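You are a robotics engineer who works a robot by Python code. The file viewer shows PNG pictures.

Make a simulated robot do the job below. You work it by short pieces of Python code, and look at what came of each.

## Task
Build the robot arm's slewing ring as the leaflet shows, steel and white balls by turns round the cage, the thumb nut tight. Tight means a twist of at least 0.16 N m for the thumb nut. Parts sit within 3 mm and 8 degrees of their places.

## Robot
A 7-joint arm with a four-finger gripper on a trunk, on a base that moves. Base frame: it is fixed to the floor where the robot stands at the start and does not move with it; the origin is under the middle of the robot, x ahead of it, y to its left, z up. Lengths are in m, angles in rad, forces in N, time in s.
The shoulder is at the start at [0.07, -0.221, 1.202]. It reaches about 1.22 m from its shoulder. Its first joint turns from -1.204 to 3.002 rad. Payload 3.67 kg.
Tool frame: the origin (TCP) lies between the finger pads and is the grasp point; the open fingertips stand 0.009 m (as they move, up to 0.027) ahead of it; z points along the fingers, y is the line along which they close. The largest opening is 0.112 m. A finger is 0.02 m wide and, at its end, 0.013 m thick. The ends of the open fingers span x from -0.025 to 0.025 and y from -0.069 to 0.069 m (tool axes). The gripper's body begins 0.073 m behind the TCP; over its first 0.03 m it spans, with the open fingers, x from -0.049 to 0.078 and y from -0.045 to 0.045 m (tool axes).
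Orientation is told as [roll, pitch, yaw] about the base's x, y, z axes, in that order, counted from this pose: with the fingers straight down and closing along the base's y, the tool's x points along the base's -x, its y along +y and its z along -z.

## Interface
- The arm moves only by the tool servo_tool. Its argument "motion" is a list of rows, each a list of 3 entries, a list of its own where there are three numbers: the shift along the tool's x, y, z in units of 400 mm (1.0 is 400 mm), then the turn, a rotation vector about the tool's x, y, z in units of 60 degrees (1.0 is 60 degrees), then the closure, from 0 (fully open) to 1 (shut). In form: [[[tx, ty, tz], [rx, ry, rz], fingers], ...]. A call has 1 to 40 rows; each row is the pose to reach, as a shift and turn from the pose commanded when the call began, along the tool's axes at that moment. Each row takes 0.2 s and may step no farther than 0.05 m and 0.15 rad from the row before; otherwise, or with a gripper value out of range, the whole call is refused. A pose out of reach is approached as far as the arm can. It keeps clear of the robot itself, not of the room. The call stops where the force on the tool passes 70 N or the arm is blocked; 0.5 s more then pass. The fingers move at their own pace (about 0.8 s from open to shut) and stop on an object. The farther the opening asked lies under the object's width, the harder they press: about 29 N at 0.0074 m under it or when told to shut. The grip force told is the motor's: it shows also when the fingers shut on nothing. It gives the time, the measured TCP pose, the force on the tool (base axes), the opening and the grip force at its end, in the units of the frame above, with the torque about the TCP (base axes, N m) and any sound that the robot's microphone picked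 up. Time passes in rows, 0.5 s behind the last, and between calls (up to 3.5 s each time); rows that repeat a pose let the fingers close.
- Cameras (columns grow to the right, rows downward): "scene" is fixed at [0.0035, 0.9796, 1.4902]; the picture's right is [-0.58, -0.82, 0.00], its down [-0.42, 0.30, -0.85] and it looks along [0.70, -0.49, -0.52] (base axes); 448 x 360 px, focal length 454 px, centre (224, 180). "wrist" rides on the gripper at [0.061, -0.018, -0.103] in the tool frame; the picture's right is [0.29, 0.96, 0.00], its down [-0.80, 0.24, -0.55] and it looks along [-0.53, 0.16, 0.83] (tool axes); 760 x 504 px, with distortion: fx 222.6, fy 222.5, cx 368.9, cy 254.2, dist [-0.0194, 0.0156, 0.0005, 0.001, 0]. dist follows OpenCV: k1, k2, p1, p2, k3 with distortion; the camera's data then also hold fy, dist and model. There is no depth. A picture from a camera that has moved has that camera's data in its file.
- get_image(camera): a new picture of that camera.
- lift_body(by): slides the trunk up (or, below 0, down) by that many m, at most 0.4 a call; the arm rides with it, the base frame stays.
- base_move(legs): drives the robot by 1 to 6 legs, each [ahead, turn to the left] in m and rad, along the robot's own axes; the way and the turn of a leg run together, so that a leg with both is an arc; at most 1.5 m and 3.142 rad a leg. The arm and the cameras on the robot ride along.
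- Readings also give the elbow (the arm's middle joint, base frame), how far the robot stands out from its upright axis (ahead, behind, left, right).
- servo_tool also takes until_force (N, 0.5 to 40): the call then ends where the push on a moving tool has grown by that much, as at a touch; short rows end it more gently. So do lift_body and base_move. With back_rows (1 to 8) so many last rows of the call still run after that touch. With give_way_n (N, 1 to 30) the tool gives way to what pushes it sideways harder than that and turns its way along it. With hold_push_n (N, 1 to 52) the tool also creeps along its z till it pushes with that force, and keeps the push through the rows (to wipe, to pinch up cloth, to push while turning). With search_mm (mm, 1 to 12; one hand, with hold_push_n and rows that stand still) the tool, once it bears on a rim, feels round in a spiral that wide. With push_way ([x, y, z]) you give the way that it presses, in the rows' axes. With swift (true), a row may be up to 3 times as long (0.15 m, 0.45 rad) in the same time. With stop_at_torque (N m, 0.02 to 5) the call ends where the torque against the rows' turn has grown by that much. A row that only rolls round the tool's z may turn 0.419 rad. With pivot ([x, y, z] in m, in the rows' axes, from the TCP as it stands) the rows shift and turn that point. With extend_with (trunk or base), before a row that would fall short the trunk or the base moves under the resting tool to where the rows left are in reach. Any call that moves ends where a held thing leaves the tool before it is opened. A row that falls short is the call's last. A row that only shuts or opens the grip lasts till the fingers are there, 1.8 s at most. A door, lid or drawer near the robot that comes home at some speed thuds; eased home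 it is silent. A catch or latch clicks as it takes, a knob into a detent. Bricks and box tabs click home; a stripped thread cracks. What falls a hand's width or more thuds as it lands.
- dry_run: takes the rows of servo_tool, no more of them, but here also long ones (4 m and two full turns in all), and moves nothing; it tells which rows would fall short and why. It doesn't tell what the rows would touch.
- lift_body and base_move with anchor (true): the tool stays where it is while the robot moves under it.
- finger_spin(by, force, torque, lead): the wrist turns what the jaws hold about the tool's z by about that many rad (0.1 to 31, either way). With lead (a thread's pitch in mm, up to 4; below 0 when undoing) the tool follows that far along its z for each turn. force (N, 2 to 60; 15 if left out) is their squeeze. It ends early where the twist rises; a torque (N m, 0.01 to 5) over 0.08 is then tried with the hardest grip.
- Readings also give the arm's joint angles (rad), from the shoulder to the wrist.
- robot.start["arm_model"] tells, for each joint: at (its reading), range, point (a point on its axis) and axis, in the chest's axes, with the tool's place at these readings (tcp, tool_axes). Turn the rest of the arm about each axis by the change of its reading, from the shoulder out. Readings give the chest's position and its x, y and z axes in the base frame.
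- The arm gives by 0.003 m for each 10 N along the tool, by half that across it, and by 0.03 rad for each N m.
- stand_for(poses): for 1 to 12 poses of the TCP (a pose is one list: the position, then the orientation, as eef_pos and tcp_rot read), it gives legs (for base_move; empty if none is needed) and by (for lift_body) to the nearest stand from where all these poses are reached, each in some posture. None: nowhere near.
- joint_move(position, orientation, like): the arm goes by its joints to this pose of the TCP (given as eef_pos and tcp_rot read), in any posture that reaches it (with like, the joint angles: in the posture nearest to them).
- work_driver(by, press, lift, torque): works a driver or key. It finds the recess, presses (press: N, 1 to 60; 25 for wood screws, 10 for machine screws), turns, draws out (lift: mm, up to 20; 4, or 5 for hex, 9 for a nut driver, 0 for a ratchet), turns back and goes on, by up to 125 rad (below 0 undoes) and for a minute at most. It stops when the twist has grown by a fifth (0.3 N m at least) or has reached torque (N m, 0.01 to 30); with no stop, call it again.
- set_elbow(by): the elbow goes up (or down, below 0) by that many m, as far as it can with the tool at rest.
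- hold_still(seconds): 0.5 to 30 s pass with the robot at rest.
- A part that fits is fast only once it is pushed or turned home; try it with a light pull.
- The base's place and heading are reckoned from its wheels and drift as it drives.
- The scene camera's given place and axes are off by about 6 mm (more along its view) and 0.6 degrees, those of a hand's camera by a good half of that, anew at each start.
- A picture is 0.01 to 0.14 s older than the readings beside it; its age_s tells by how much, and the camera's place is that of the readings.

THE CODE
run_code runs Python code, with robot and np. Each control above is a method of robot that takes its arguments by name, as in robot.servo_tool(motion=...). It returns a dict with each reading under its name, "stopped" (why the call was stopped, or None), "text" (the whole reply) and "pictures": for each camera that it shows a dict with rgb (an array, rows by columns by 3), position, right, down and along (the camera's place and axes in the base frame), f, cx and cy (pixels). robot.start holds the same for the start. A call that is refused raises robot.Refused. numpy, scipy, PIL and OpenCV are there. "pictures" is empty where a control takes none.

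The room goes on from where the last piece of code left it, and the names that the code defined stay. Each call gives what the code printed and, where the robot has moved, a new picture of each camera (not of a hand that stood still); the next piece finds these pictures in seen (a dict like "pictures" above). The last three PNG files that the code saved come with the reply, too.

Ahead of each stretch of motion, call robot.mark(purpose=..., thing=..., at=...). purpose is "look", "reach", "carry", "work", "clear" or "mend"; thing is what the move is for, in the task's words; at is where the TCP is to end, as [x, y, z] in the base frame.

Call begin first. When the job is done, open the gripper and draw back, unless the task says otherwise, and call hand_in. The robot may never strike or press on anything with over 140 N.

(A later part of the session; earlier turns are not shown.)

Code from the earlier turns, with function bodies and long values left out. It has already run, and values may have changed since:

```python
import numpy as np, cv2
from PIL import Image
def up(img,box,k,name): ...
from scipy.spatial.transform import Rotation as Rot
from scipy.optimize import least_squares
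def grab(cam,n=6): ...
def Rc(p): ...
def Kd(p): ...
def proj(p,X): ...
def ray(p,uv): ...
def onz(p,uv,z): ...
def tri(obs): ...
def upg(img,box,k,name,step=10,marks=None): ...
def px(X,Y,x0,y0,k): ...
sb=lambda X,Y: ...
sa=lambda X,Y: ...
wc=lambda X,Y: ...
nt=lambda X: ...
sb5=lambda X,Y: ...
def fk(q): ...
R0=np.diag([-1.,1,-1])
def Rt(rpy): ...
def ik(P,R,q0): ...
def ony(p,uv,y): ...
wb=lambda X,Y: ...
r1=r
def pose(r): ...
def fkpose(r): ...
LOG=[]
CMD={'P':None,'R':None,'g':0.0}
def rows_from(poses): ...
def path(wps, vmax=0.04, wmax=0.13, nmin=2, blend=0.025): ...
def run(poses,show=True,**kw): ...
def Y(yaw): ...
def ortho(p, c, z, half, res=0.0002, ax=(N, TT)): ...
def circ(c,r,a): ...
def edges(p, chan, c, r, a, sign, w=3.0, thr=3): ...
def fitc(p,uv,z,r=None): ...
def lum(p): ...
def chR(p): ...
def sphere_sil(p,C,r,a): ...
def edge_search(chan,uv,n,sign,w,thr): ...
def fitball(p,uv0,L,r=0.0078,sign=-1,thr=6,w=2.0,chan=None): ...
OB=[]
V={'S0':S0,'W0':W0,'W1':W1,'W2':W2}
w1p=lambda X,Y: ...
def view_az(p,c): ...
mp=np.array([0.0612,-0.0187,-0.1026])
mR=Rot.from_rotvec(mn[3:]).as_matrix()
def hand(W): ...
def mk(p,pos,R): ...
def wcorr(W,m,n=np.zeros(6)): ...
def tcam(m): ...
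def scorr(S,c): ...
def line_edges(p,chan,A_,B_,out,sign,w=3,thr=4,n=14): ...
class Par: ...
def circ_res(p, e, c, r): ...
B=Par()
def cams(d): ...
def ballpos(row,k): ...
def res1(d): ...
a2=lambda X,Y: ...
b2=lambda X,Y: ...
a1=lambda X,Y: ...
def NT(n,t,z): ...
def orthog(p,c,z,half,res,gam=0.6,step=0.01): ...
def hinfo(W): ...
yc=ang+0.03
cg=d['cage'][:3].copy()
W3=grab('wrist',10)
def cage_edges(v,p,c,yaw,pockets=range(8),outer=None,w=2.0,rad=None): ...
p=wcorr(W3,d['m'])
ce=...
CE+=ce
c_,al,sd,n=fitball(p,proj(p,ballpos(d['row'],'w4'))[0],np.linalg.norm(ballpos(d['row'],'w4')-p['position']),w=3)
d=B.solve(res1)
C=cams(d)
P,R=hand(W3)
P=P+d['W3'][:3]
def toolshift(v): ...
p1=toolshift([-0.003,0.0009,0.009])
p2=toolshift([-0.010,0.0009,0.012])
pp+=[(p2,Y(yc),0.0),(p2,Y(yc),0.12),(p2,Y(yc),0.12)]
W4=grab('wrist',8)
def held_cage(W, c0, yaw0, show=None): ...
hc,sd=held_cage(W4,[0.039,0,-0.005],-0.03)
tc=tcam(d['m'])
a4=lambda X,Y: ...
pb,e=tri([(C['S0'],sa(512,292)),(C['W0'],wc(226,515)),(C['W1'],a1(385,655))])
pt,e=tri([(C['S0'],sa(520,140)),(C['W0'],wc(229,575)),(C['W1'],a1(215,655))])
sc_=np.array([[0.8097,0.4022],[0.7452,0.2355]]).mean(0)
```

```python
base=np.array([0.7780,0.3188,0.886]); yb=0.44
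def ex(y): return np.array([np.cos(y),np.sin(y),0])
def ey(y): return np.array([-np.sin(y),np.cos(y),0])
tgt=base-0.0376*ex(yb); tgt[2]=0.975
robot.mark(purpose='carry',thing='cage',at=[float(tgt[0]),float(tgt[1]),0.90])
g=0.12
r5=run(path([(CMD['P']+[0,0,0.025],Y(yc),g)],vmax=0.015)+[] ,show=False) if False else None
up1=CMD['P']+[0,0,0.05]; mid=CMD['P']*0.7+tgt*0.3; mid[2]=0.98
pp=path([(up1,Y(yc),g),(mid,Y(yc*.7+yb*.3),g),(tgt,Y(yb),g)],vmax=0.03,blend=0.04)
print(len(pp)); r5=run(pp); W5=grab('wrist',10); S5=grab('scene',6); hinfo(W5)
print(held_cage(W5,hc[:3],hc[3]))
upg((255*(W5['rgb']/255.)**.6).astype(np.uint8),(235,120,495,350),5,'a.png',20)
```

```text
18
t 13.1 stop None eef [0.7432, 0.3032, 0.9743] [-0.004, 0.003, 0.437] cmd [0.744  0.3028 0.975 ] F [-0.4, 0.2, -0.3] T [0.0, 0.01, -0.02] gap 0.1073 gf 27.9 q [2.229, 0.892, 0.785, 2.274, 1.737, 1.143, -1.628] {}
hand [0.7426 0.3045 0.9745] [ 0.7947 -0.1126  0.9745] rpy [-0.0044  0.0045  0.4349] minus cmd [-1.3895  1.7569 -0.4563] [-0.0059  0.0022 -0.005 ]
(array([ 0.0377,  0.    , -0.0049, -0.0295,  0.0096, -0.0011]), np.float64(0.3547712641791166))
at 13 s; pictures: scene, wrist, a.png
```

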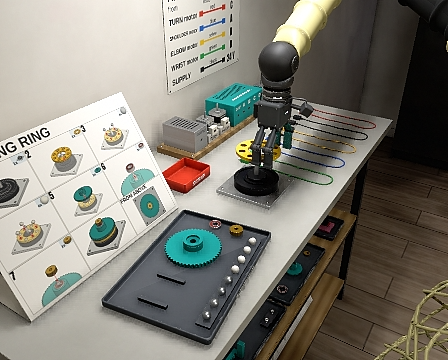

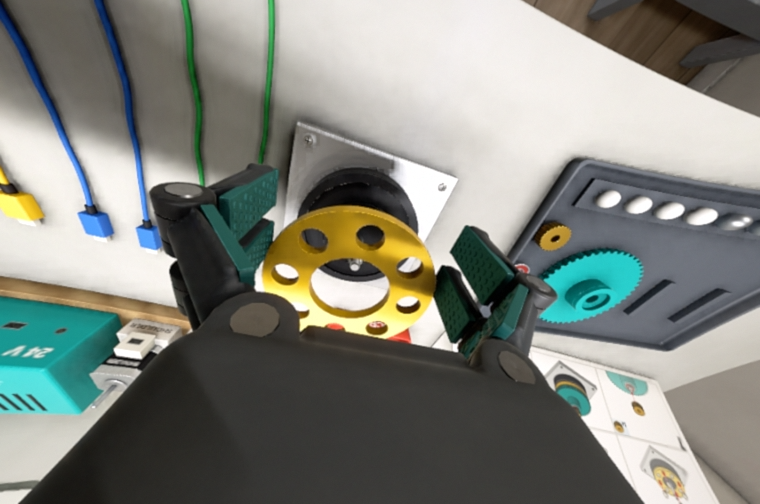

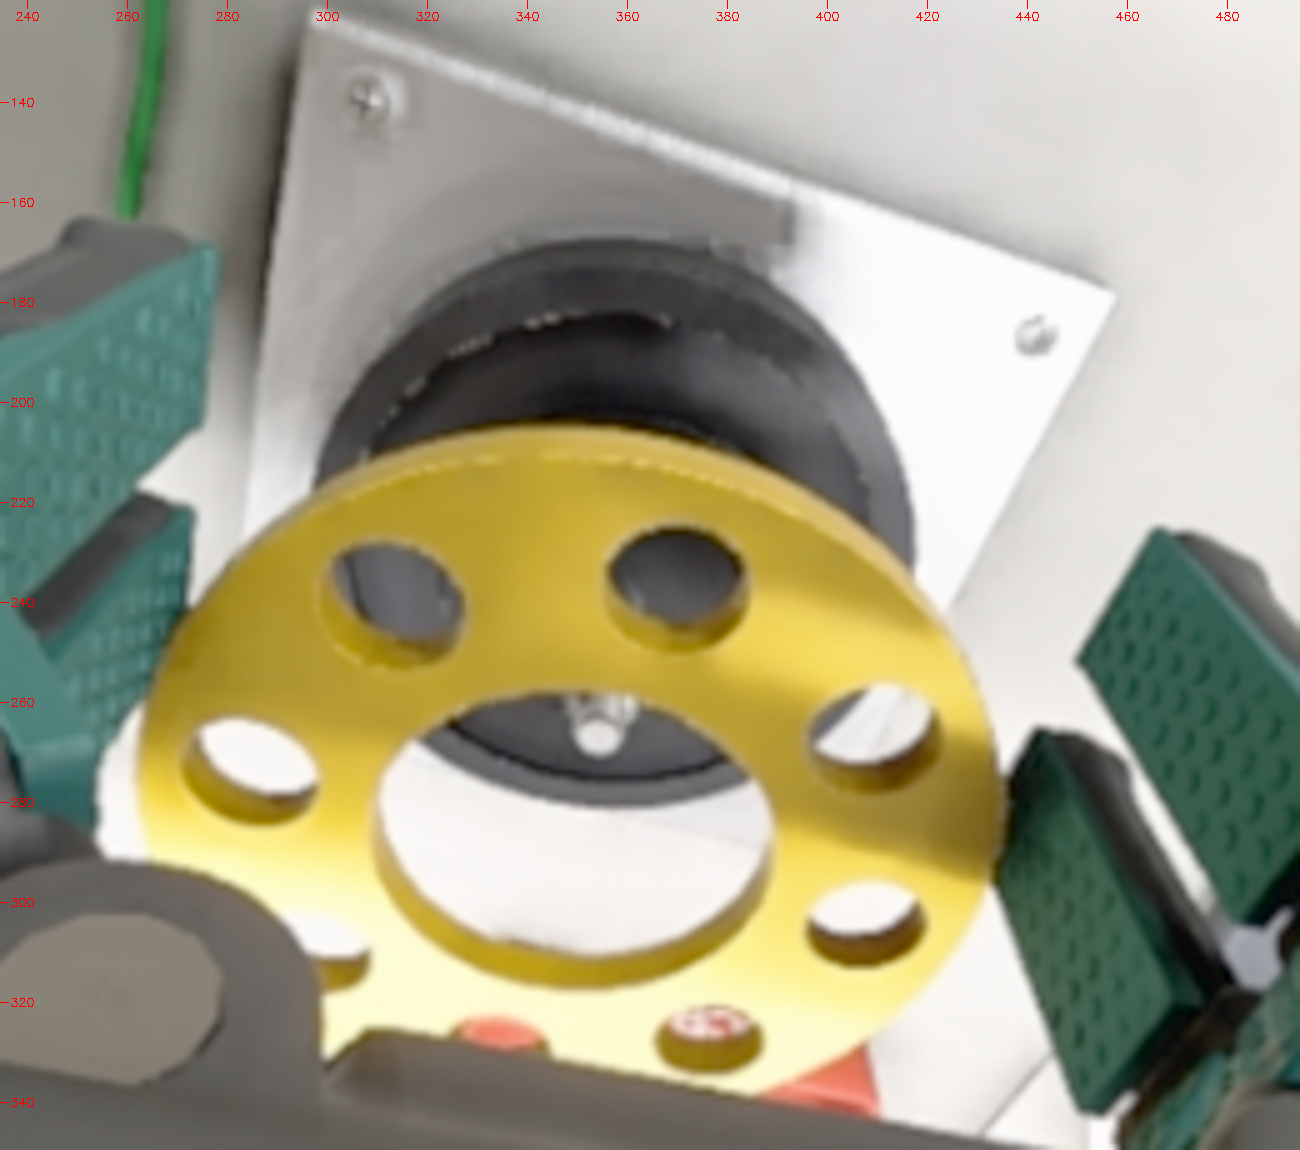

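```python
def addview(v,W):
    V[v]=W; B.add(v,np.zeros(6),[.0008]*3+[.0015]*3); B.add('bias'+v,[0.],[.3])
addview('W5',W5); C=cams(B.v)
a5=lambda X,Y:px(X,Y,235,120,5)
PT=[('S0','scrA',sa(176,436),.6),('W0','scrA',wc(352,553),.5),('W1','scrA',a1(738,961),.5),('S0','scrB',sa(626,578),.6),('W0','scrB',wc(342,367),.5),('W1','scrB',a1(806,605),.5),('W5','scrB',a5(1036,336),.5),
('S0','scrC',sa(835,349),.6),('W0','scrC',wc(84,392),.5),('W1','scrC',a1(150,197),.7),('W5','scrC',a5(368,98),.6),('W5','top',a5(598,738),.3),('W1','top',a1(190,655),1.5),('W0','top',wc(229,580),1.5)]
B.add('base',[0.778,0.3188,0.41]); B.add('bz',[0.886,0.866,0.867,0.943]); B.add('br',[0.057,0.064])
BE=[]
def base_edges(v,arcs,w=2.5):
    p=C[v]; bb=B.v['base']; bz=B.v['bz']; o=[]
    for k,zi,a0,a1_,n in arcs:
        c=np.r_[bb[:2],bz[zi]]; o.append((v,k,edges(p,lum(p),c,B.v['br'][0],view_az(p,c)+np.linspace(a0,a1_,n),1,w=w,thr=8)))
    return o
def res2(d):
    out=res1(d); C=cams(d); bb=d['base']; bz=d['bz']; rs=d['br'][1]
    pts={'scrA':np.r_[bb[:2],bz[2]]+rs*(ex(bb[2])+ey(bb[2])),'scrB':np.r_[bb[:2],bz[2]]+rs*(-ex(bb[2])+ey(bb[2])),'scrC':np.r_[bb[:2],bz[2]]+rs*(-ex(bb[2])-ey(bb[2])),'top':np.r_[bb[:2],bz[3]]}
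    for v,k,uv,sg in PT: out.append((proj(C[v],pts[k])[0]-uv)/sg)
    for v,k,e in BE:
        if len(e)>2: out.append((circ_res(C[v],e,np.r_[bb[:2],bz[0 if k=='rim' else 1]],d['br'][0])+d['bias'+v][0])/0.5)
    return out
for k in ('w1','w2','w3','w4'):
    X=ballpos(d['row'],k); c_,al,sd,n=fitball(C['W5'],proj(C['W5'],X)[0],np.linalg.norm(X-C['W5']['position']),w=3); print(k,c_-proj(C['W5'],X)[0],al*np.linalg.norm(X-C['W5']['position'])*2,sd,n); OB.append(('W5',k,c_,0.25))
for it in range(2):
    BE=base_edges('W5',[('rim',0,-.45,.45,16),('bot',1,np.pi-1.1,np.pi+1.2,30)])+base_edges('W1',[('rim',0,-1.4,-.4,16),('rim',0,.4,1.4,16),('bot',1,np.pi-1.3,np.pi+1.3,30)])+base_edges('W0',[('rim',0,-1.4,-.4,12),('rim',0,.4,1.4,12),('bot',1,np.pi-1.3,np.pi+1.3,24)])
    d=B.solve(res2); C=cams(d)
for k in ('m','W5','row','cage','rad','base','bz','br'): print(k,d[k],B.sd[k])
P5=hand(W5)[0]+d['W5'][:3]; R5=Rot.from_rotvec(d['W5'][3:]).as_matrix()@hand(W5)[1]
print('cage centre now',P5+R5@R0@hc[:3],' base',d['base'])
upg(W5['rgb'],(235,120,495,350),4,'a.png',20,marks=np.concatenate([e for v,_,e in BE if v=='W5']))
```

```text
w1 [2.5581 2.5809] 0.014365416892188178 0.3491892622607952 48
w2 [2.492  2.6734] 0.014188533936305541 0.3487459417614794 48
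w3 [2.2745 2.5725] 0.014389238032860276 0.3483286663798173 46
w4 [2.4323 2.749 ] 0.014191619068142041 0.31986469798837075 48
m [ 0.0017  0.0011 -0.0017 -0.0048  0.0017 -0.0023] [0.0004 0.0002 0.0009 0.001  0.0015 0.0015]
W5 [ 0.0001 -0.0018 -0.0002  0.      0.0002  0.0012] [0.0006 0.0008 0.0006 0.0013 0.0014 0.0011]
row [0.5953 0.4782 0.8744 0.5324 0.0319] [0.0005 0.0006 0.0011 0.002  0.0001]
cage [0.5882 0.7008 0.8777 0.5319] [0.0006 0.0006 0.0011 0.0019]
rad [0.0561 0.0261 0.042  0.008 ] [0.0002 0.0002 0.0001 0.0001]
base [0.7766 0.3209 0.4098] [0.0008 0.0008 0.0036]
bz [0.8893 0.8686 0.8684 0.9417] [0.0013 0.0013 0.0013 0.0012]
br [0.058  0.0633] [0.0003 0.0002]
cage centre now [0.7768 0.3186 0.9696]  base [0.7766 0.3209 0.4098]
at 13 s; pictures: a.png
```

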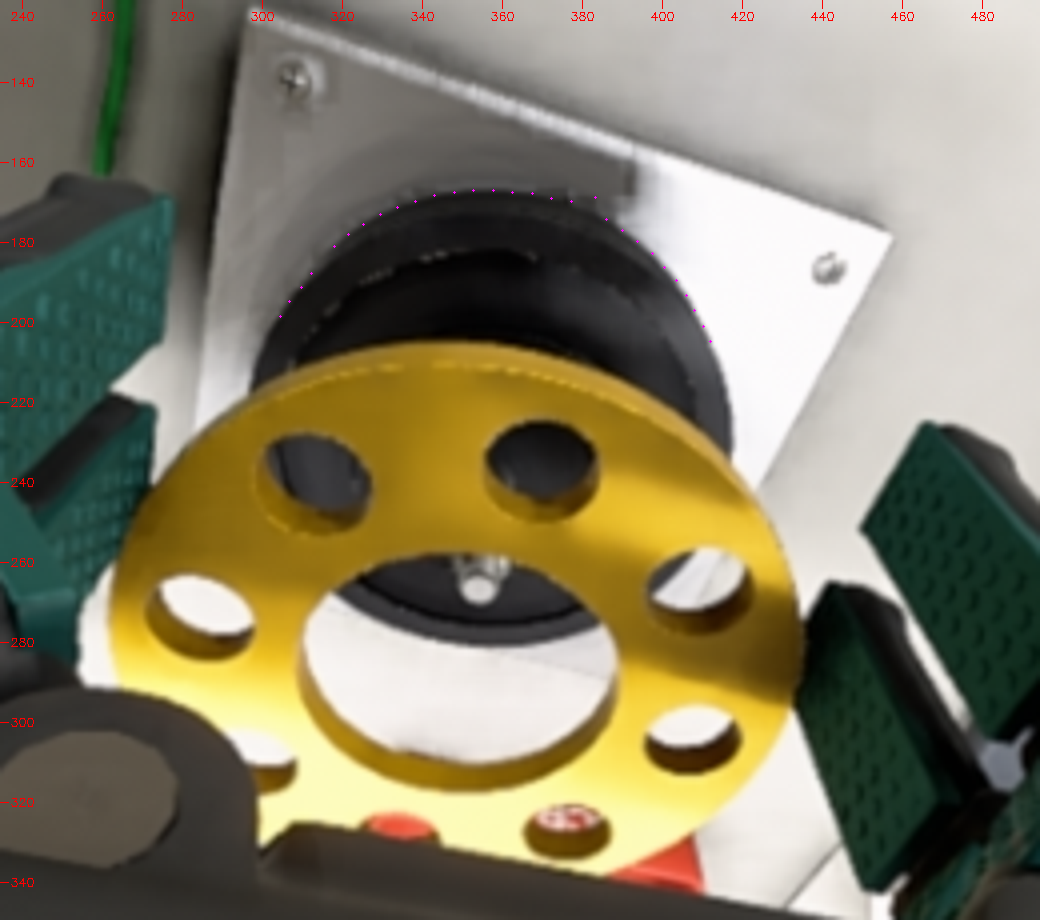

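```python
cc=P5+R5@R0@hc[:3]
tgt=CMD['P']+np.r_[d['base'][:2]-cc[:2],0]; tgt[2]=0.917
r6=run(path([(tgt,Y(yb),g)],vmax=0.02)); W6=grab('wrist',12); S6=grab('scene',6); hinfo(W6)
print(held_cage(W6,hc[:3],hc[3]))
addview('W6',W6); C=cams(B.v); a=np.linspace(0,2*np.pi,48)
upg((255*(W6['rgb']/255.)**.45).astype(np.uint8),(255,150,455,345),6,'a.png',20)
```

```text
t 14.5 stop None eef [0.7447, 0.3051, 0.9158] [0.0, 0.002, 0.44] cmd [0.7438 0.305  0.917 ] F [0.5, -0.1, -0.6] T [0.0, -0.01, 0.0] gap 0.1073 gf 28.0 q [2.142, 0.866, 0.742, 2.26, 1.632, 1.063, -1.59] {}
hand [0.7451 0.3031 0.9158] [ 0.7961 -0.1152  0.9158] rpy [0.0013 0.0028 0.4376] minus cmd [ 1.3274 -1.9741 -1.245 ] [ 0.      0.0031 -0.0024]
(array([ 0.0372, -0.0001, -0.0042, -0.0313,  0.0011,  0.0027]), np.float64(0.20159931696871808))
at 15 s; pictures: scene, wrist, a.png
```

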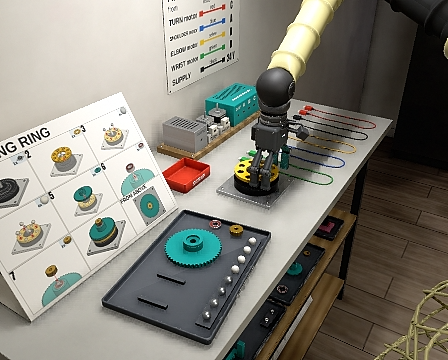

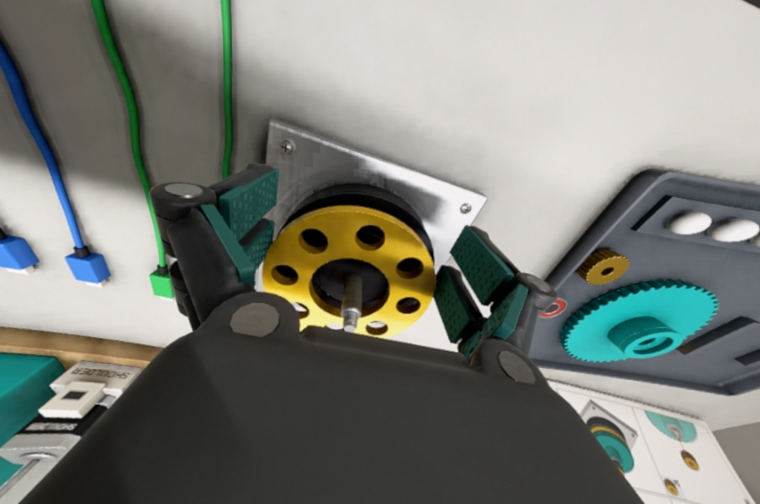

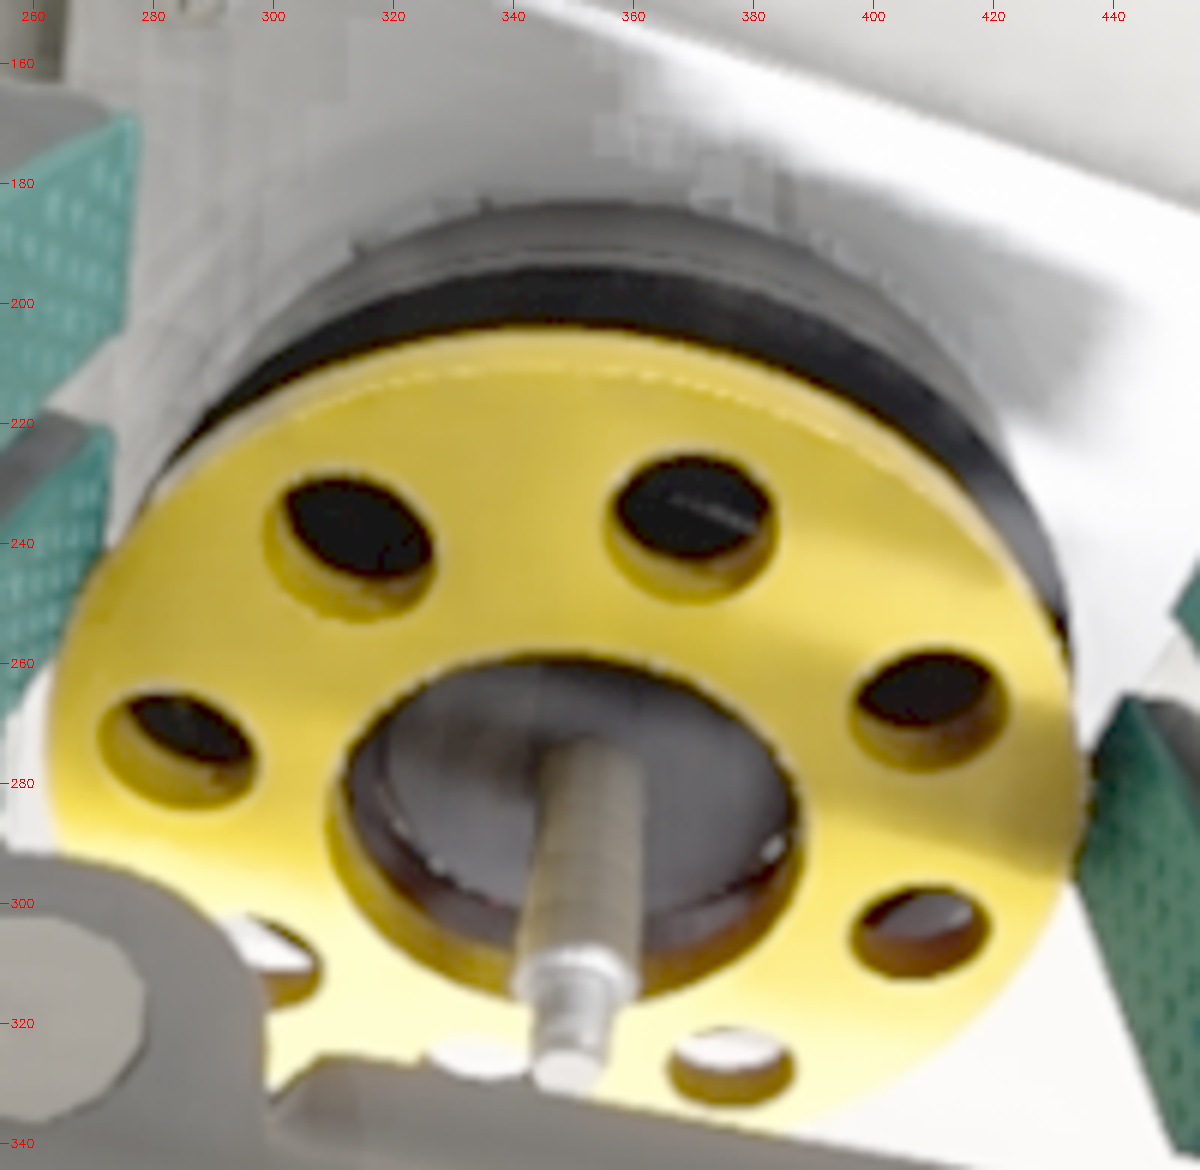

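```python
def bestpose(W,r,cmd=None):
    Ps=[hand(W)[0],pose(r)[0],fkpose(r)[0]]; Rs=[hand(W)[1],pose(r)[1],fkpose(r)[1]]; w=[1,1.5,1]
    print('  cam/eef/fk - cmd',[np.round((p-cmd[0])*1000,1) for p in Ps]) if cmd is not None else None
    if cmd is not None: Ps.append(cmd[0]); w.append(2)
    return np.average(Ps,0,weights=w),Rot.from_matrix(np.array(Rs)).mean().as_matrix()
def reprior(v,r,cmd):
    P,R=bestpose(V[v],r,cmd); Ph,Rh=hand(V[v]); B.mu[v]=np.r_[P-Ph,Rot.from_matrix(R@Rh.T).as_rotvec()]; B.sig[v]=np.array([.0006]*3+[.0012]*3); B.v[v]=B.mu[v].copy()
for v,L in zip(('W2','W3','W5','W6'),[LOG[0],LOG[1],LOG[3],LOG[4]]): reprior(v,L,(L['cmdP'],L['cmdR']))
reprior('W1',r1,None)
a6=lambda X,Y:px(X,Y,255,150,6)
PT+=[('W6','top',a6(566,1073),.5),('W6','scrB',np.array([465.3,208.3]),.7),('W6','scrC',np.array([286.7,146.7]),.7)]
OB=[o for o in OB if o[0]!='W5']
d=B.solve(res2); C=cams(d)
for k in ('w1','w2','w3','w4'):
    X=ballpos(d['row'],k); c_,al,sd,n=fitball(C['W5'],proj(C['W5'],X)[0],np.linalg.norm(X-C['W5']['position']),w=2,chan=(W5['rgb'].astype(float).mean(2)/255)**.5*255); print(k,c_-proj(C['W5'],X)[0],al*np.linalg.norm(X-C['W5']['position'])*2,sd,n); OB.append(('W5',k,c_,0.6))
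BE+=base_edges('W6',[('bot',1,np.pi-.9,np.pi+1.0,24)])
d=B.solve(res2); C=cams(d)
for k in ('m','W5','W6','row','cage','rad','base','bz','br'): print(k,d[k],B.sd[k])
def vpose(v): P,R=hand(V[v]); return P+B.v[v][:3],Rot.from_rotvec(B.v[v][3:]).as_matrix()@R
P,R=vpose('W6'); cc=P+R@R0@hc[:3]; print('cage centre',cc,'base-cage',d['base'][:2]-cc[:2])
bb=d['base'][:2]
mk_=np.concatenate([proj(C['W6'],circ(np.r_[bb,z],r,a[::(1 if r>.01 else 3)])) for z,r in [(0.897,.025),(d['bz'][0],.058),(d['bz'][1],.058),(d['bz'][3],.003),(0.897,.006),(0.926,.006)]])
upg((255*(W6['rgb']/255.)**.45).astype(np.uint8),(255,150,455,345),6,'a.png',20,marks=mk_)
upg(W6['rgb'],(260,110,500,230),5,'b.png',20,marks=[uv for v,k,uv,_ in PT if v=='W6'])
```

```text
cam/eef/fk - cmd [array([ 0.5, -0.3, -0. ]), array([0.3, 0.6, 0.4]), array([ 1.3, -0.3,  0.5])]
  cam/eef/fk - cmd [array([-0.1, -0.6, -1.6]), array([-0.6,  0.7, -0.4]), array([ 0.1, -1.7, -0.7])]
  cam/eef/fk - cmd [array([-1.4,  1.8, -0.5]), array([-0.8,  0.4, -0.7]), array([-1.2,  1.5, -0.3])]
  cam/eef/fk - cmd [array([ 1.3, -2. , -1.2]), array([ 0.9,  0.1, -1.2]), array([ 1.2,  0.6, -0.3])]
w1 [-1.8029  0.2227] 0.01467380276112946 0.2615623517943463 48
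w2 [-1.99    0.2705] 0.014582741973268849 0.3265627553719925 48
w3 [-2.2741  0.2125] 0.014673418667186763 0.2919727895085229 46
w4 [-2.3474  0.3598] 0.014499294982833779 0.29175976867790804 48
m [ 0.0017  0.001  -0.0016 -0.0052  0.0017 -0.0028] [0.0004 0.0002 0.0009 0.001  0.0015 0.0012]
W5 [ 0.0004 -0.0012  0.0001  0.0011 -0.0008  0.0017] [0.0004 0.0004 0.0004 0.0011 0.0012 0.001 ]
W6 [-0.0003  0.0014  0.0004 -0.0006 -0.0016  0.0013] [0.0004 0.0004 0.0005 0.0012 0.0012 0.0012]
row [0.5956 0.4785 0.875  0.534  0.0319] [0.0005 0.0005 0.001  0.002  0.0001]
cage [0.5882 0.7011 0.8783 0.5328] [0.0005 0.0006 0.001  0.0016]
rad [0.0561 0.0261 0.042  0.008 ] [0.0002 0.0002 0.0001 0.0001]
base [0.7768 0.3215 0.4099] [0.0006 0.0005 0.0028]
bz [0.8901 0.8693 0.8693 0.9421] [0.0012 0.0011 0.0011 0.001 ]
br [0.0579 0.0633] [0.0002 0.0002]
cage centre [0.7789 0.3204 0.9115] base-cage [-0.002   0.0011]
at 15 s; pictures: a.png, b.png
```

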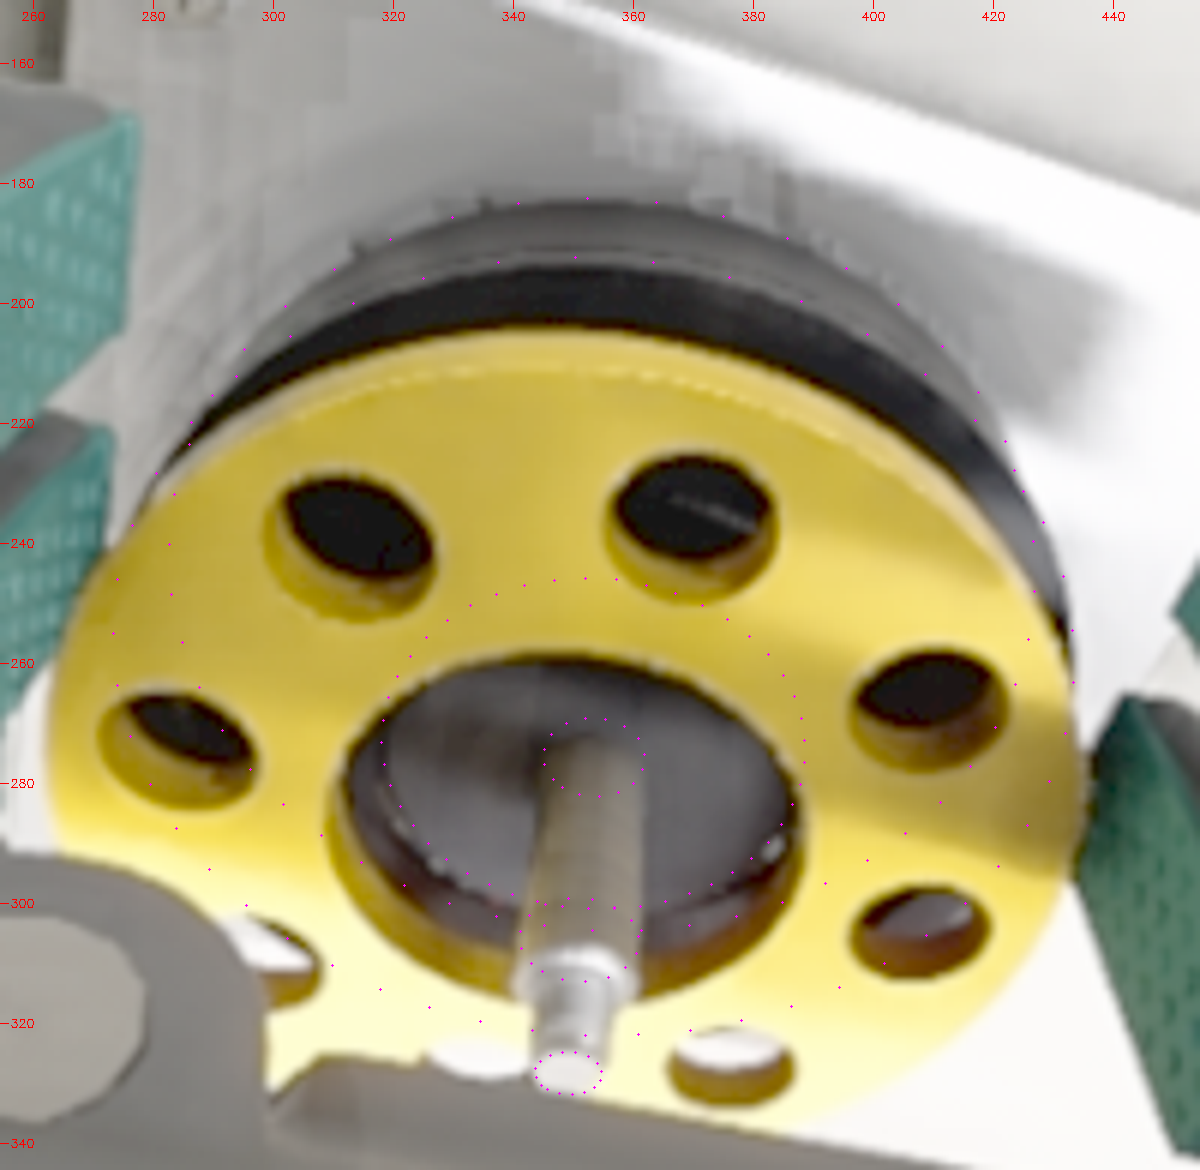

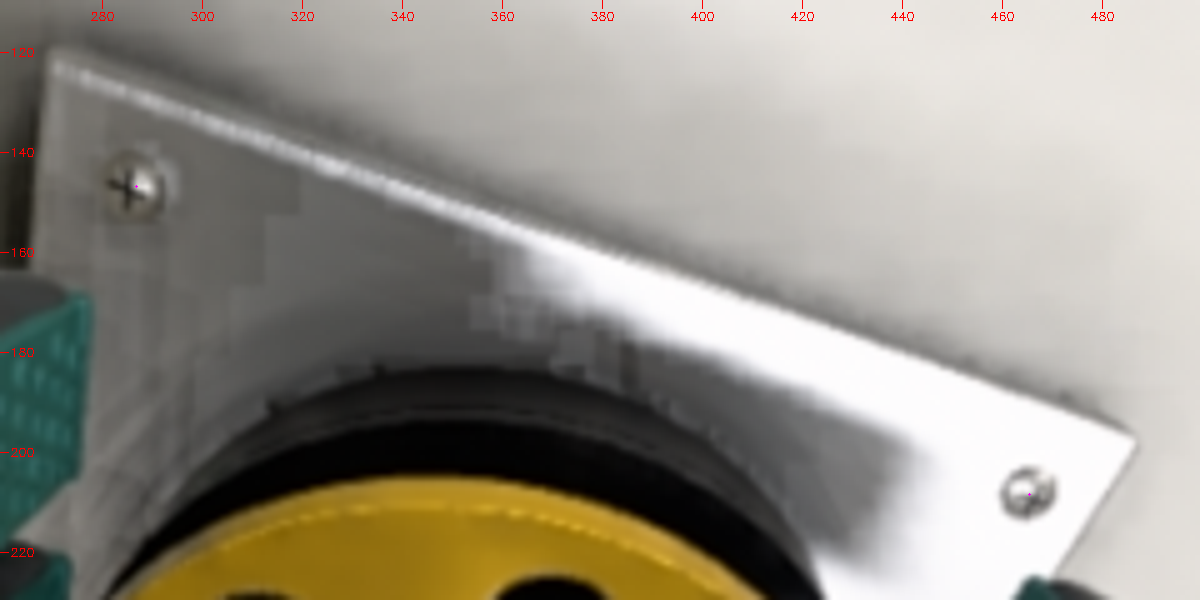

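```python
p1=CMD['P']+np.array([-0.0019,0.0011,-0.002])
pp=[(p1,Y(yb),g)]+[(p1+[0,0,-z],Y(yb),g) for z in (0.002,0.004,0.006,0.008,0.009,0.010,0.011,0.012,0.013)]
r7=run(pp,until_force=4); W7=grab('wrist',10); hinfo(W7); print(r7['text'])
print(held_cage(W7,hc[:3],hc[3]))
upg((255*(W7['rgb']/255.)**.45).astype(np.uint8),(255,150,455,345),6,'a.png',20)
```

```text
t 16.6 stop stopped in row 8: the force on the tool changed by as much as was asked; the commanded pose now lies on the row's line, as far along as the tool got eef [0.7429, 0.3059, 0.9063] [0.0, 0.002, 0.439] cmd [0.7429 0.3059 0.9063] F [-0.7, 0.4, 1.5] T [-0.06, -0.09, 0.01] gap 0.1073 gf 28.4 q [2.126, 0.855, 0.737, 2.26, 1.613, 1.047, -1.574] {}
hand [0.7423 0.3055 0.9057] [ 0.7949 -0.1117  0.9057] rpy [0.0001 0.0003 0.4373] minus cmd [-0.609  -0.4452 -0.6156] [ 0.0008 -0.0015 -0.0017]
time: 16.6
eef_pos: [0.7429, 0.3059, 0.9063]
tcp_rot: [0.0, 0.002, 0.439]
wrist_force: [-0.7, 0.4, 1.5]
ft_torque: [-0.06, -0.09, 0.01]
finger_gap: 0.1073
gripper_force: 28.4
joint angles: [2.126, 0.855, 0.737, 2.26, 1.613, 1.047, -1.574]
elbow: [0.8863, -0.0875, 1.3681]
joints allow a turn about the tool's z of: [4.538, -1.396]
trunk travel left (down, up): [-0.648, 0.192]
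robot x, y, heading: [0.1921, 0.0767, 0.76]
stands out: [0.617, 0.28, 0.3, 0.692]
chest position: [0.19, 0.0756, 1.2001]
chest axes: [[0.7216, 0.6923, -0.0001], [-0.6923, 0.7216, 0.0004], [0.0004, -0.0002, 1.0]]
stopped in row 8: the force on the tool changed by as much as was asked; the commanded pose now lies on the row's line, as far along as the tool got
(array([ 0.0372, -0.0001, -0.0041, -0.0309,  0.0016, -0.0055]), np.float64(0.19263550948345157))
at 17 s; pictures: scene, wrist, a.png
```

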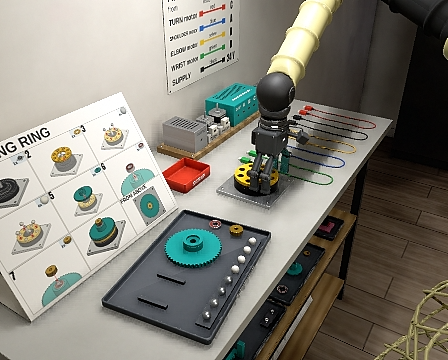

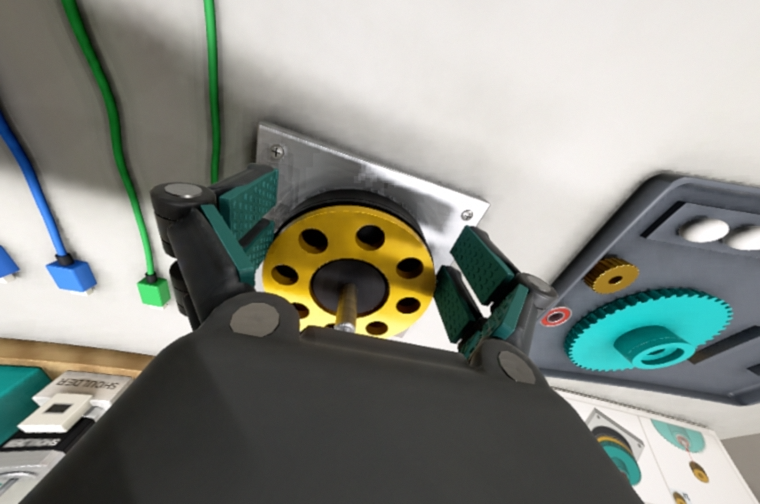

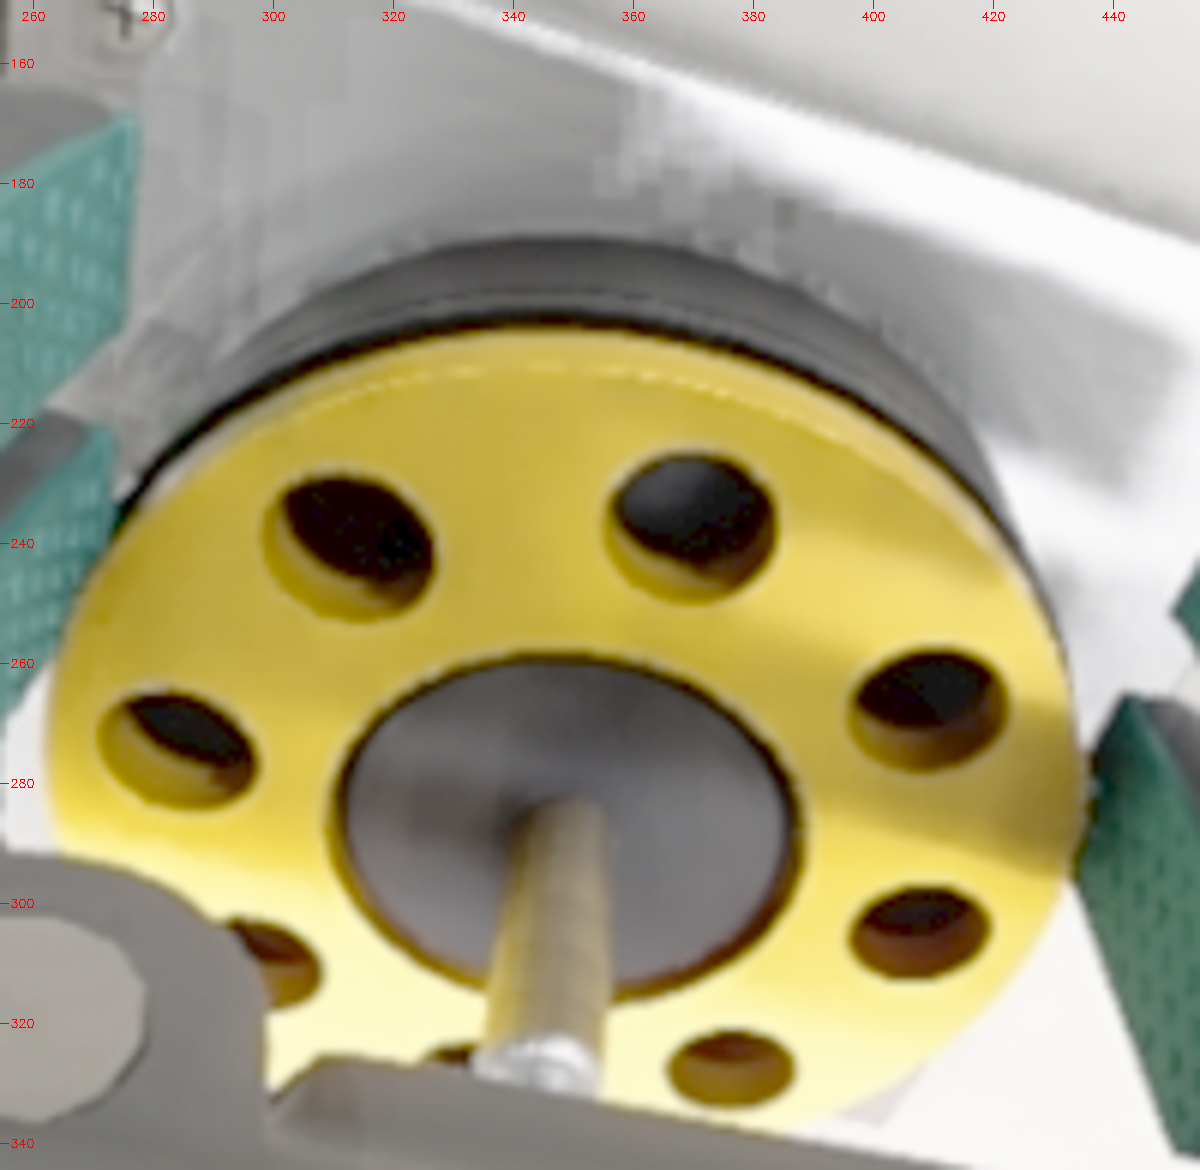

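```python
P=CMD['P'].copy(); tgt=P-0.025*ex(yb)+[0,0,0.055]
robot.mark(purpose='clear',thing='cage',at=[float(x) for x in tgt])
pp=[(P,Y(yb),0.0),(P,Y(yb),0.0)]
CMD['g']=0.0
pp+=path([(P-0.01*ex(yb)+[0,0,0.006],Y(yb),0.0),(tgt,Y(yb),0.0)],vmax=0.02,blend=0.008)
r8=run(pp); W8=grab('wrist',12); S8=grab('scene',8); hinfo(W8)
upg((255*(W8['rgb']/255.)**.6).astype(np.uint8),(265,170,445,335),7,'a.png',20)
upg(S8['rgb'],(205,145,305,220),10,'b.png')
```

```text
t 18.2 stop None eef [0.7191, 0.2945, 0.9617] [0.0, 0.0, 0.439] cmd [0.7203 0.2953 0.9613] F [0.1, 0.6, -0.5] T [0.01, -0.02, 0.03] gap 0.1119 gf 0.0 q [2.225, 0.881, 0.766, 2.328, 1.696, 1.11, -1.562] {}
hand [0.7196 0.2958 0.9619] [ 0.7705 -0.1086  0.9619] rpy [-0.0006 -0.0001  0.4356] minus cmd [-0.6509  0.5786  0.597 ] [-0.0005 -0.0004 -0.0044]
at 18 s; pictures: scene, wrist, a.png, b.png
```

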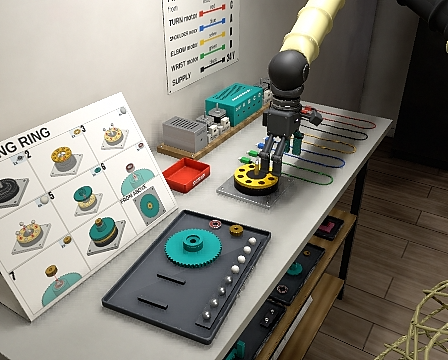

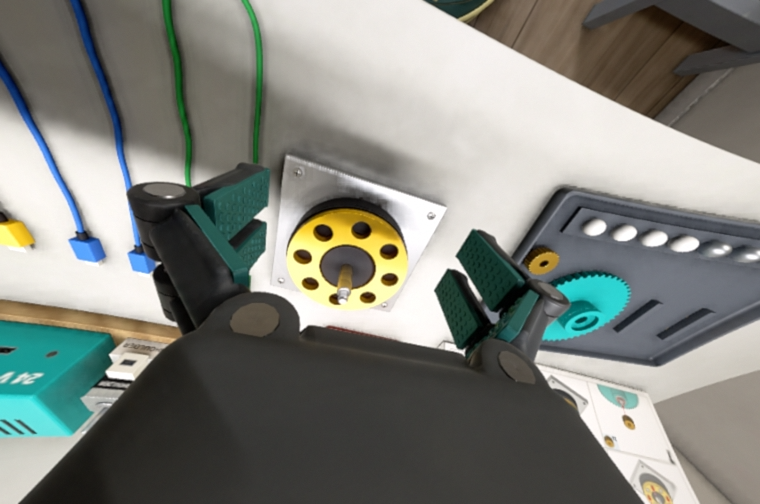

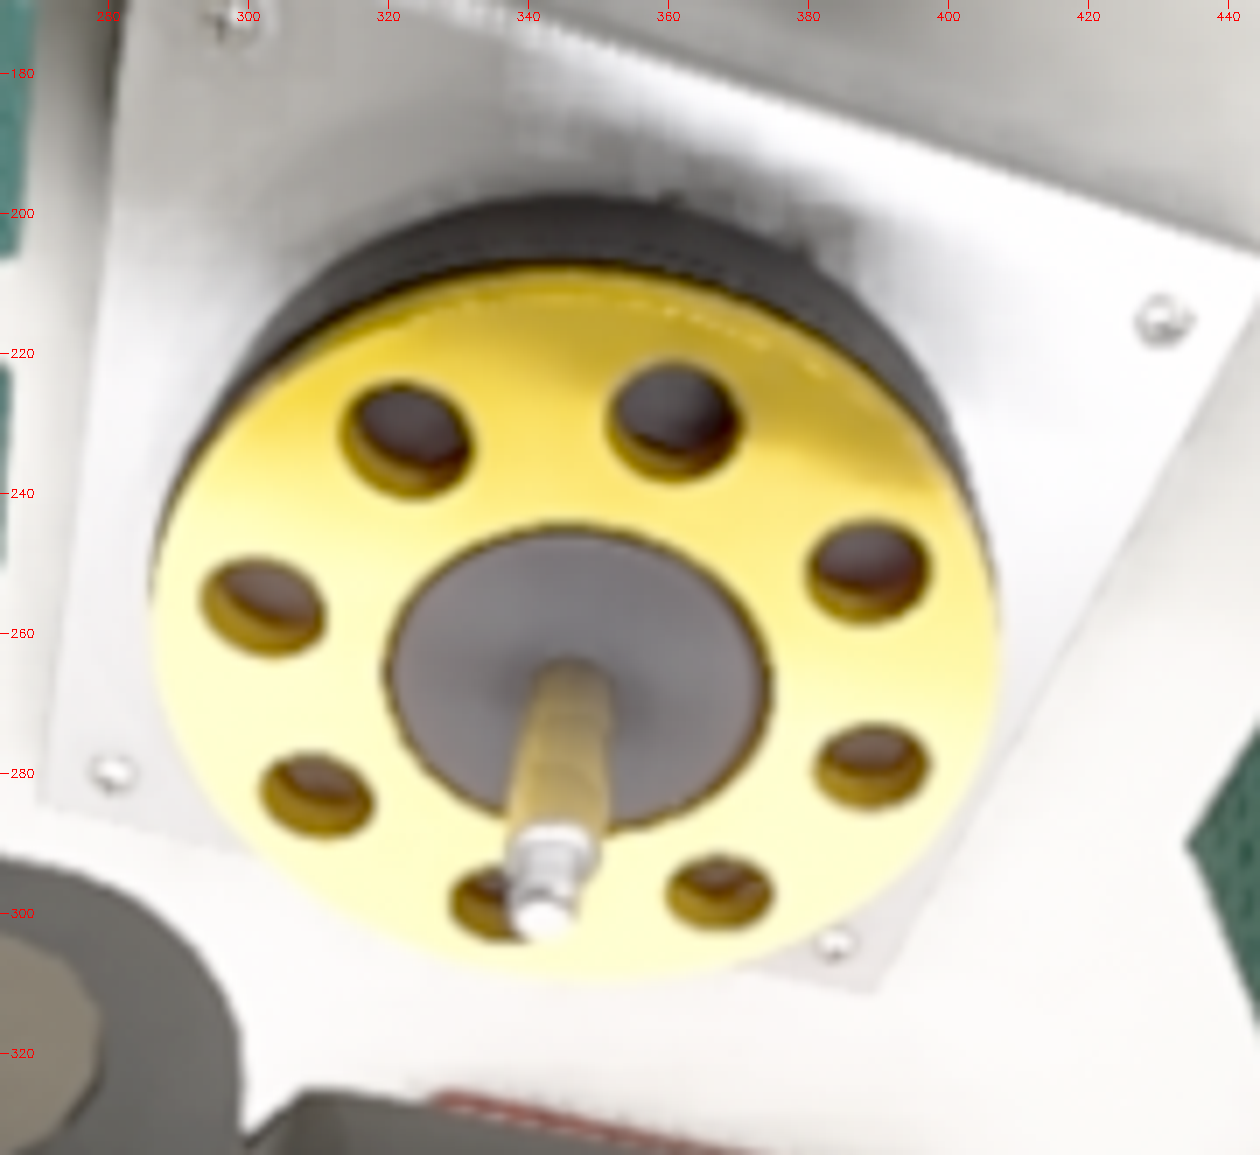

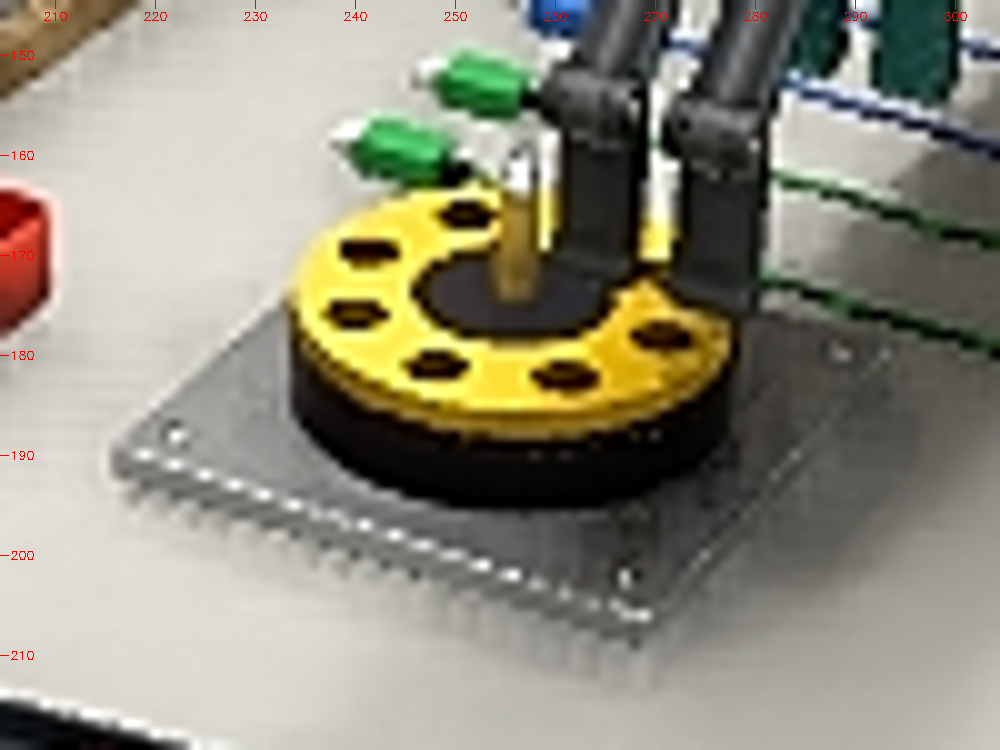

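```python
addview('W8',W8); reprior('W8',LOG[-1],(LOG[-1]['cmdP'],LOG[-1]['cmdR']))
a8=lambda X,Y:px(X,Y,265,170,7)
PT+=[('W8','top',a8(542,921),.5),('W8','scrB',a8(1163,322),.6),('W8','scrC',a8(232,15),.8),('W8','scrA',a8(836,943),.7)]
B.add('cage2',[0.7768,0.3215,0.899,0.408]); CE2=[]
def cage_res(C,d,CE,cg):
    out=[]; c=cg[:3]
    for v,k,e in CE:
        if len(e)<3: continue
        b=d['bias'+v][0]
        if k=='cage_o': r_=circ_res(C[v],e,c,d['rad'][0])-b
        elif k=='cage_i': r_=circ_res(C[v],e,c,d['rad'][1])+b
        else:
            a=cg[3]+int(k[2])*np.pi/4; r_=circ_res(C[v],e,c+d['rad'][2]*ex(a),d['rad'][3])+b
        out.append(r_/0.5)
    return out
def res3(d): return res2(d)+cage_res(cams(d),d,CE2,d['cage2'])+[(d['cage2'][:2]-d['base'][:2])/0.0005]
d=B.solve(res3)
for it in range(2):
    C=cams(d); CE2=cage_edges('W8',C['W8'],d['cage2'][:3],d['cage2'][3],pockets=range(1,8),outer=[0.])[1:]
    d=B.solve(res3)
for k in ('m','W8','row','cage','cage2','rad','base','bz','br'): print(k,d[k],B.sd[k])
ys=d['row'][3]-np.pi/2
b=ballpos(d['row'],'s4'); print(b)
hov=b+[0,0,0.027+0.02]
gq=1-0.021/0.112
mid=CMD['P']*0.25+hov*0.75; mid[2]=0.955
pp=path([(mid,Y(yb*.15+ys*.85),gq),(hov,Y(ys),gq)],vmax=0.042,wmax=0.135,blend=0.03)
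print(len(pp),robot.dry_run(motion=rows_from(pp))['text'])
robot.mark(purpose='reach',thing='steel ball',at=[float(b[0]),float(b[1]),float(b[2]+0.024)])
r9=run(pp); W9=grab('wrist',12); S9=grab('scene',6); hinfo(W9)
upg((255*(W9['rgb']/255.)**.6).astype(np.uint8),(290,150,450,330),6,'a.png',20)
```

```text
cam/eef/fk - cmd [array([-0.7,  0.6,  0.6]), array([-1.2, -0.8,  0.4]), array([-1.4,  0.1,  0.1])]
m [ 0.0017  0.001  -0.0016 -0.0052  0.0016 -0.003 ] [0.0004 0.0002 0.0009 0.001  0.0015 0.0012]
W8 [-0.0003 -0.001  -0.0004  0.0001  0.0002  0.0019] [0.0004 0.0004 0.0005 0.0012 0.0012 0.0012]
row [0.5957 0.4786 0.875  0.5343 0.0319] [0.0004 0.0005 0.001  0.002  0.0001]
cage [0.5882 0.7011 0.8784 0.5331] [0.0005 0.0005 0.001  0.0016]
cage2 [ 0.7769  0.3216 44.7744 82.1329] [0.0007 0.0007 0.     0.    ]
rad [0.0561 0.0261 0.042  0.008 ] [0.0002 0.0002 0.0001 0.0001]
base [0.7769 0.3216 0.4097] [0.0006 0.0004 0.0026]
bz [0.8902 0.8693 0.8694 0.9422] [0.0012 0.0011 0.0011 0.001 ]
br [0.0579 0.0632] [0.0002 0.0002]
[0.4818 0.671  0.875 ]
14 every row is in reach
t 21.5 stop None eef [0.4797, 0.6695, 0.9242] [-0.001, -0.003, -1.041] cmd [0.4818 0.671  0.922 ] F [-0.7, -0.3, 1.2] T [0.01, 0.01, 0.01] gap 0.0203 gf 0.2 q [2.007, -0.035, 0.993, 1.705, 2.009, 0.981, 0.134] {}
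hand [0.4809 0.6705 0.9231] [0.7539 0.3355 0.9231] rpy [-0.0015 -0.0032 -1.0419] minus cmd [-0.9764 -0.4367  1.0348] [-0.0035 -0.0004 -0.0054]
at 21 s; pictures: scene, wrist, a.png
```

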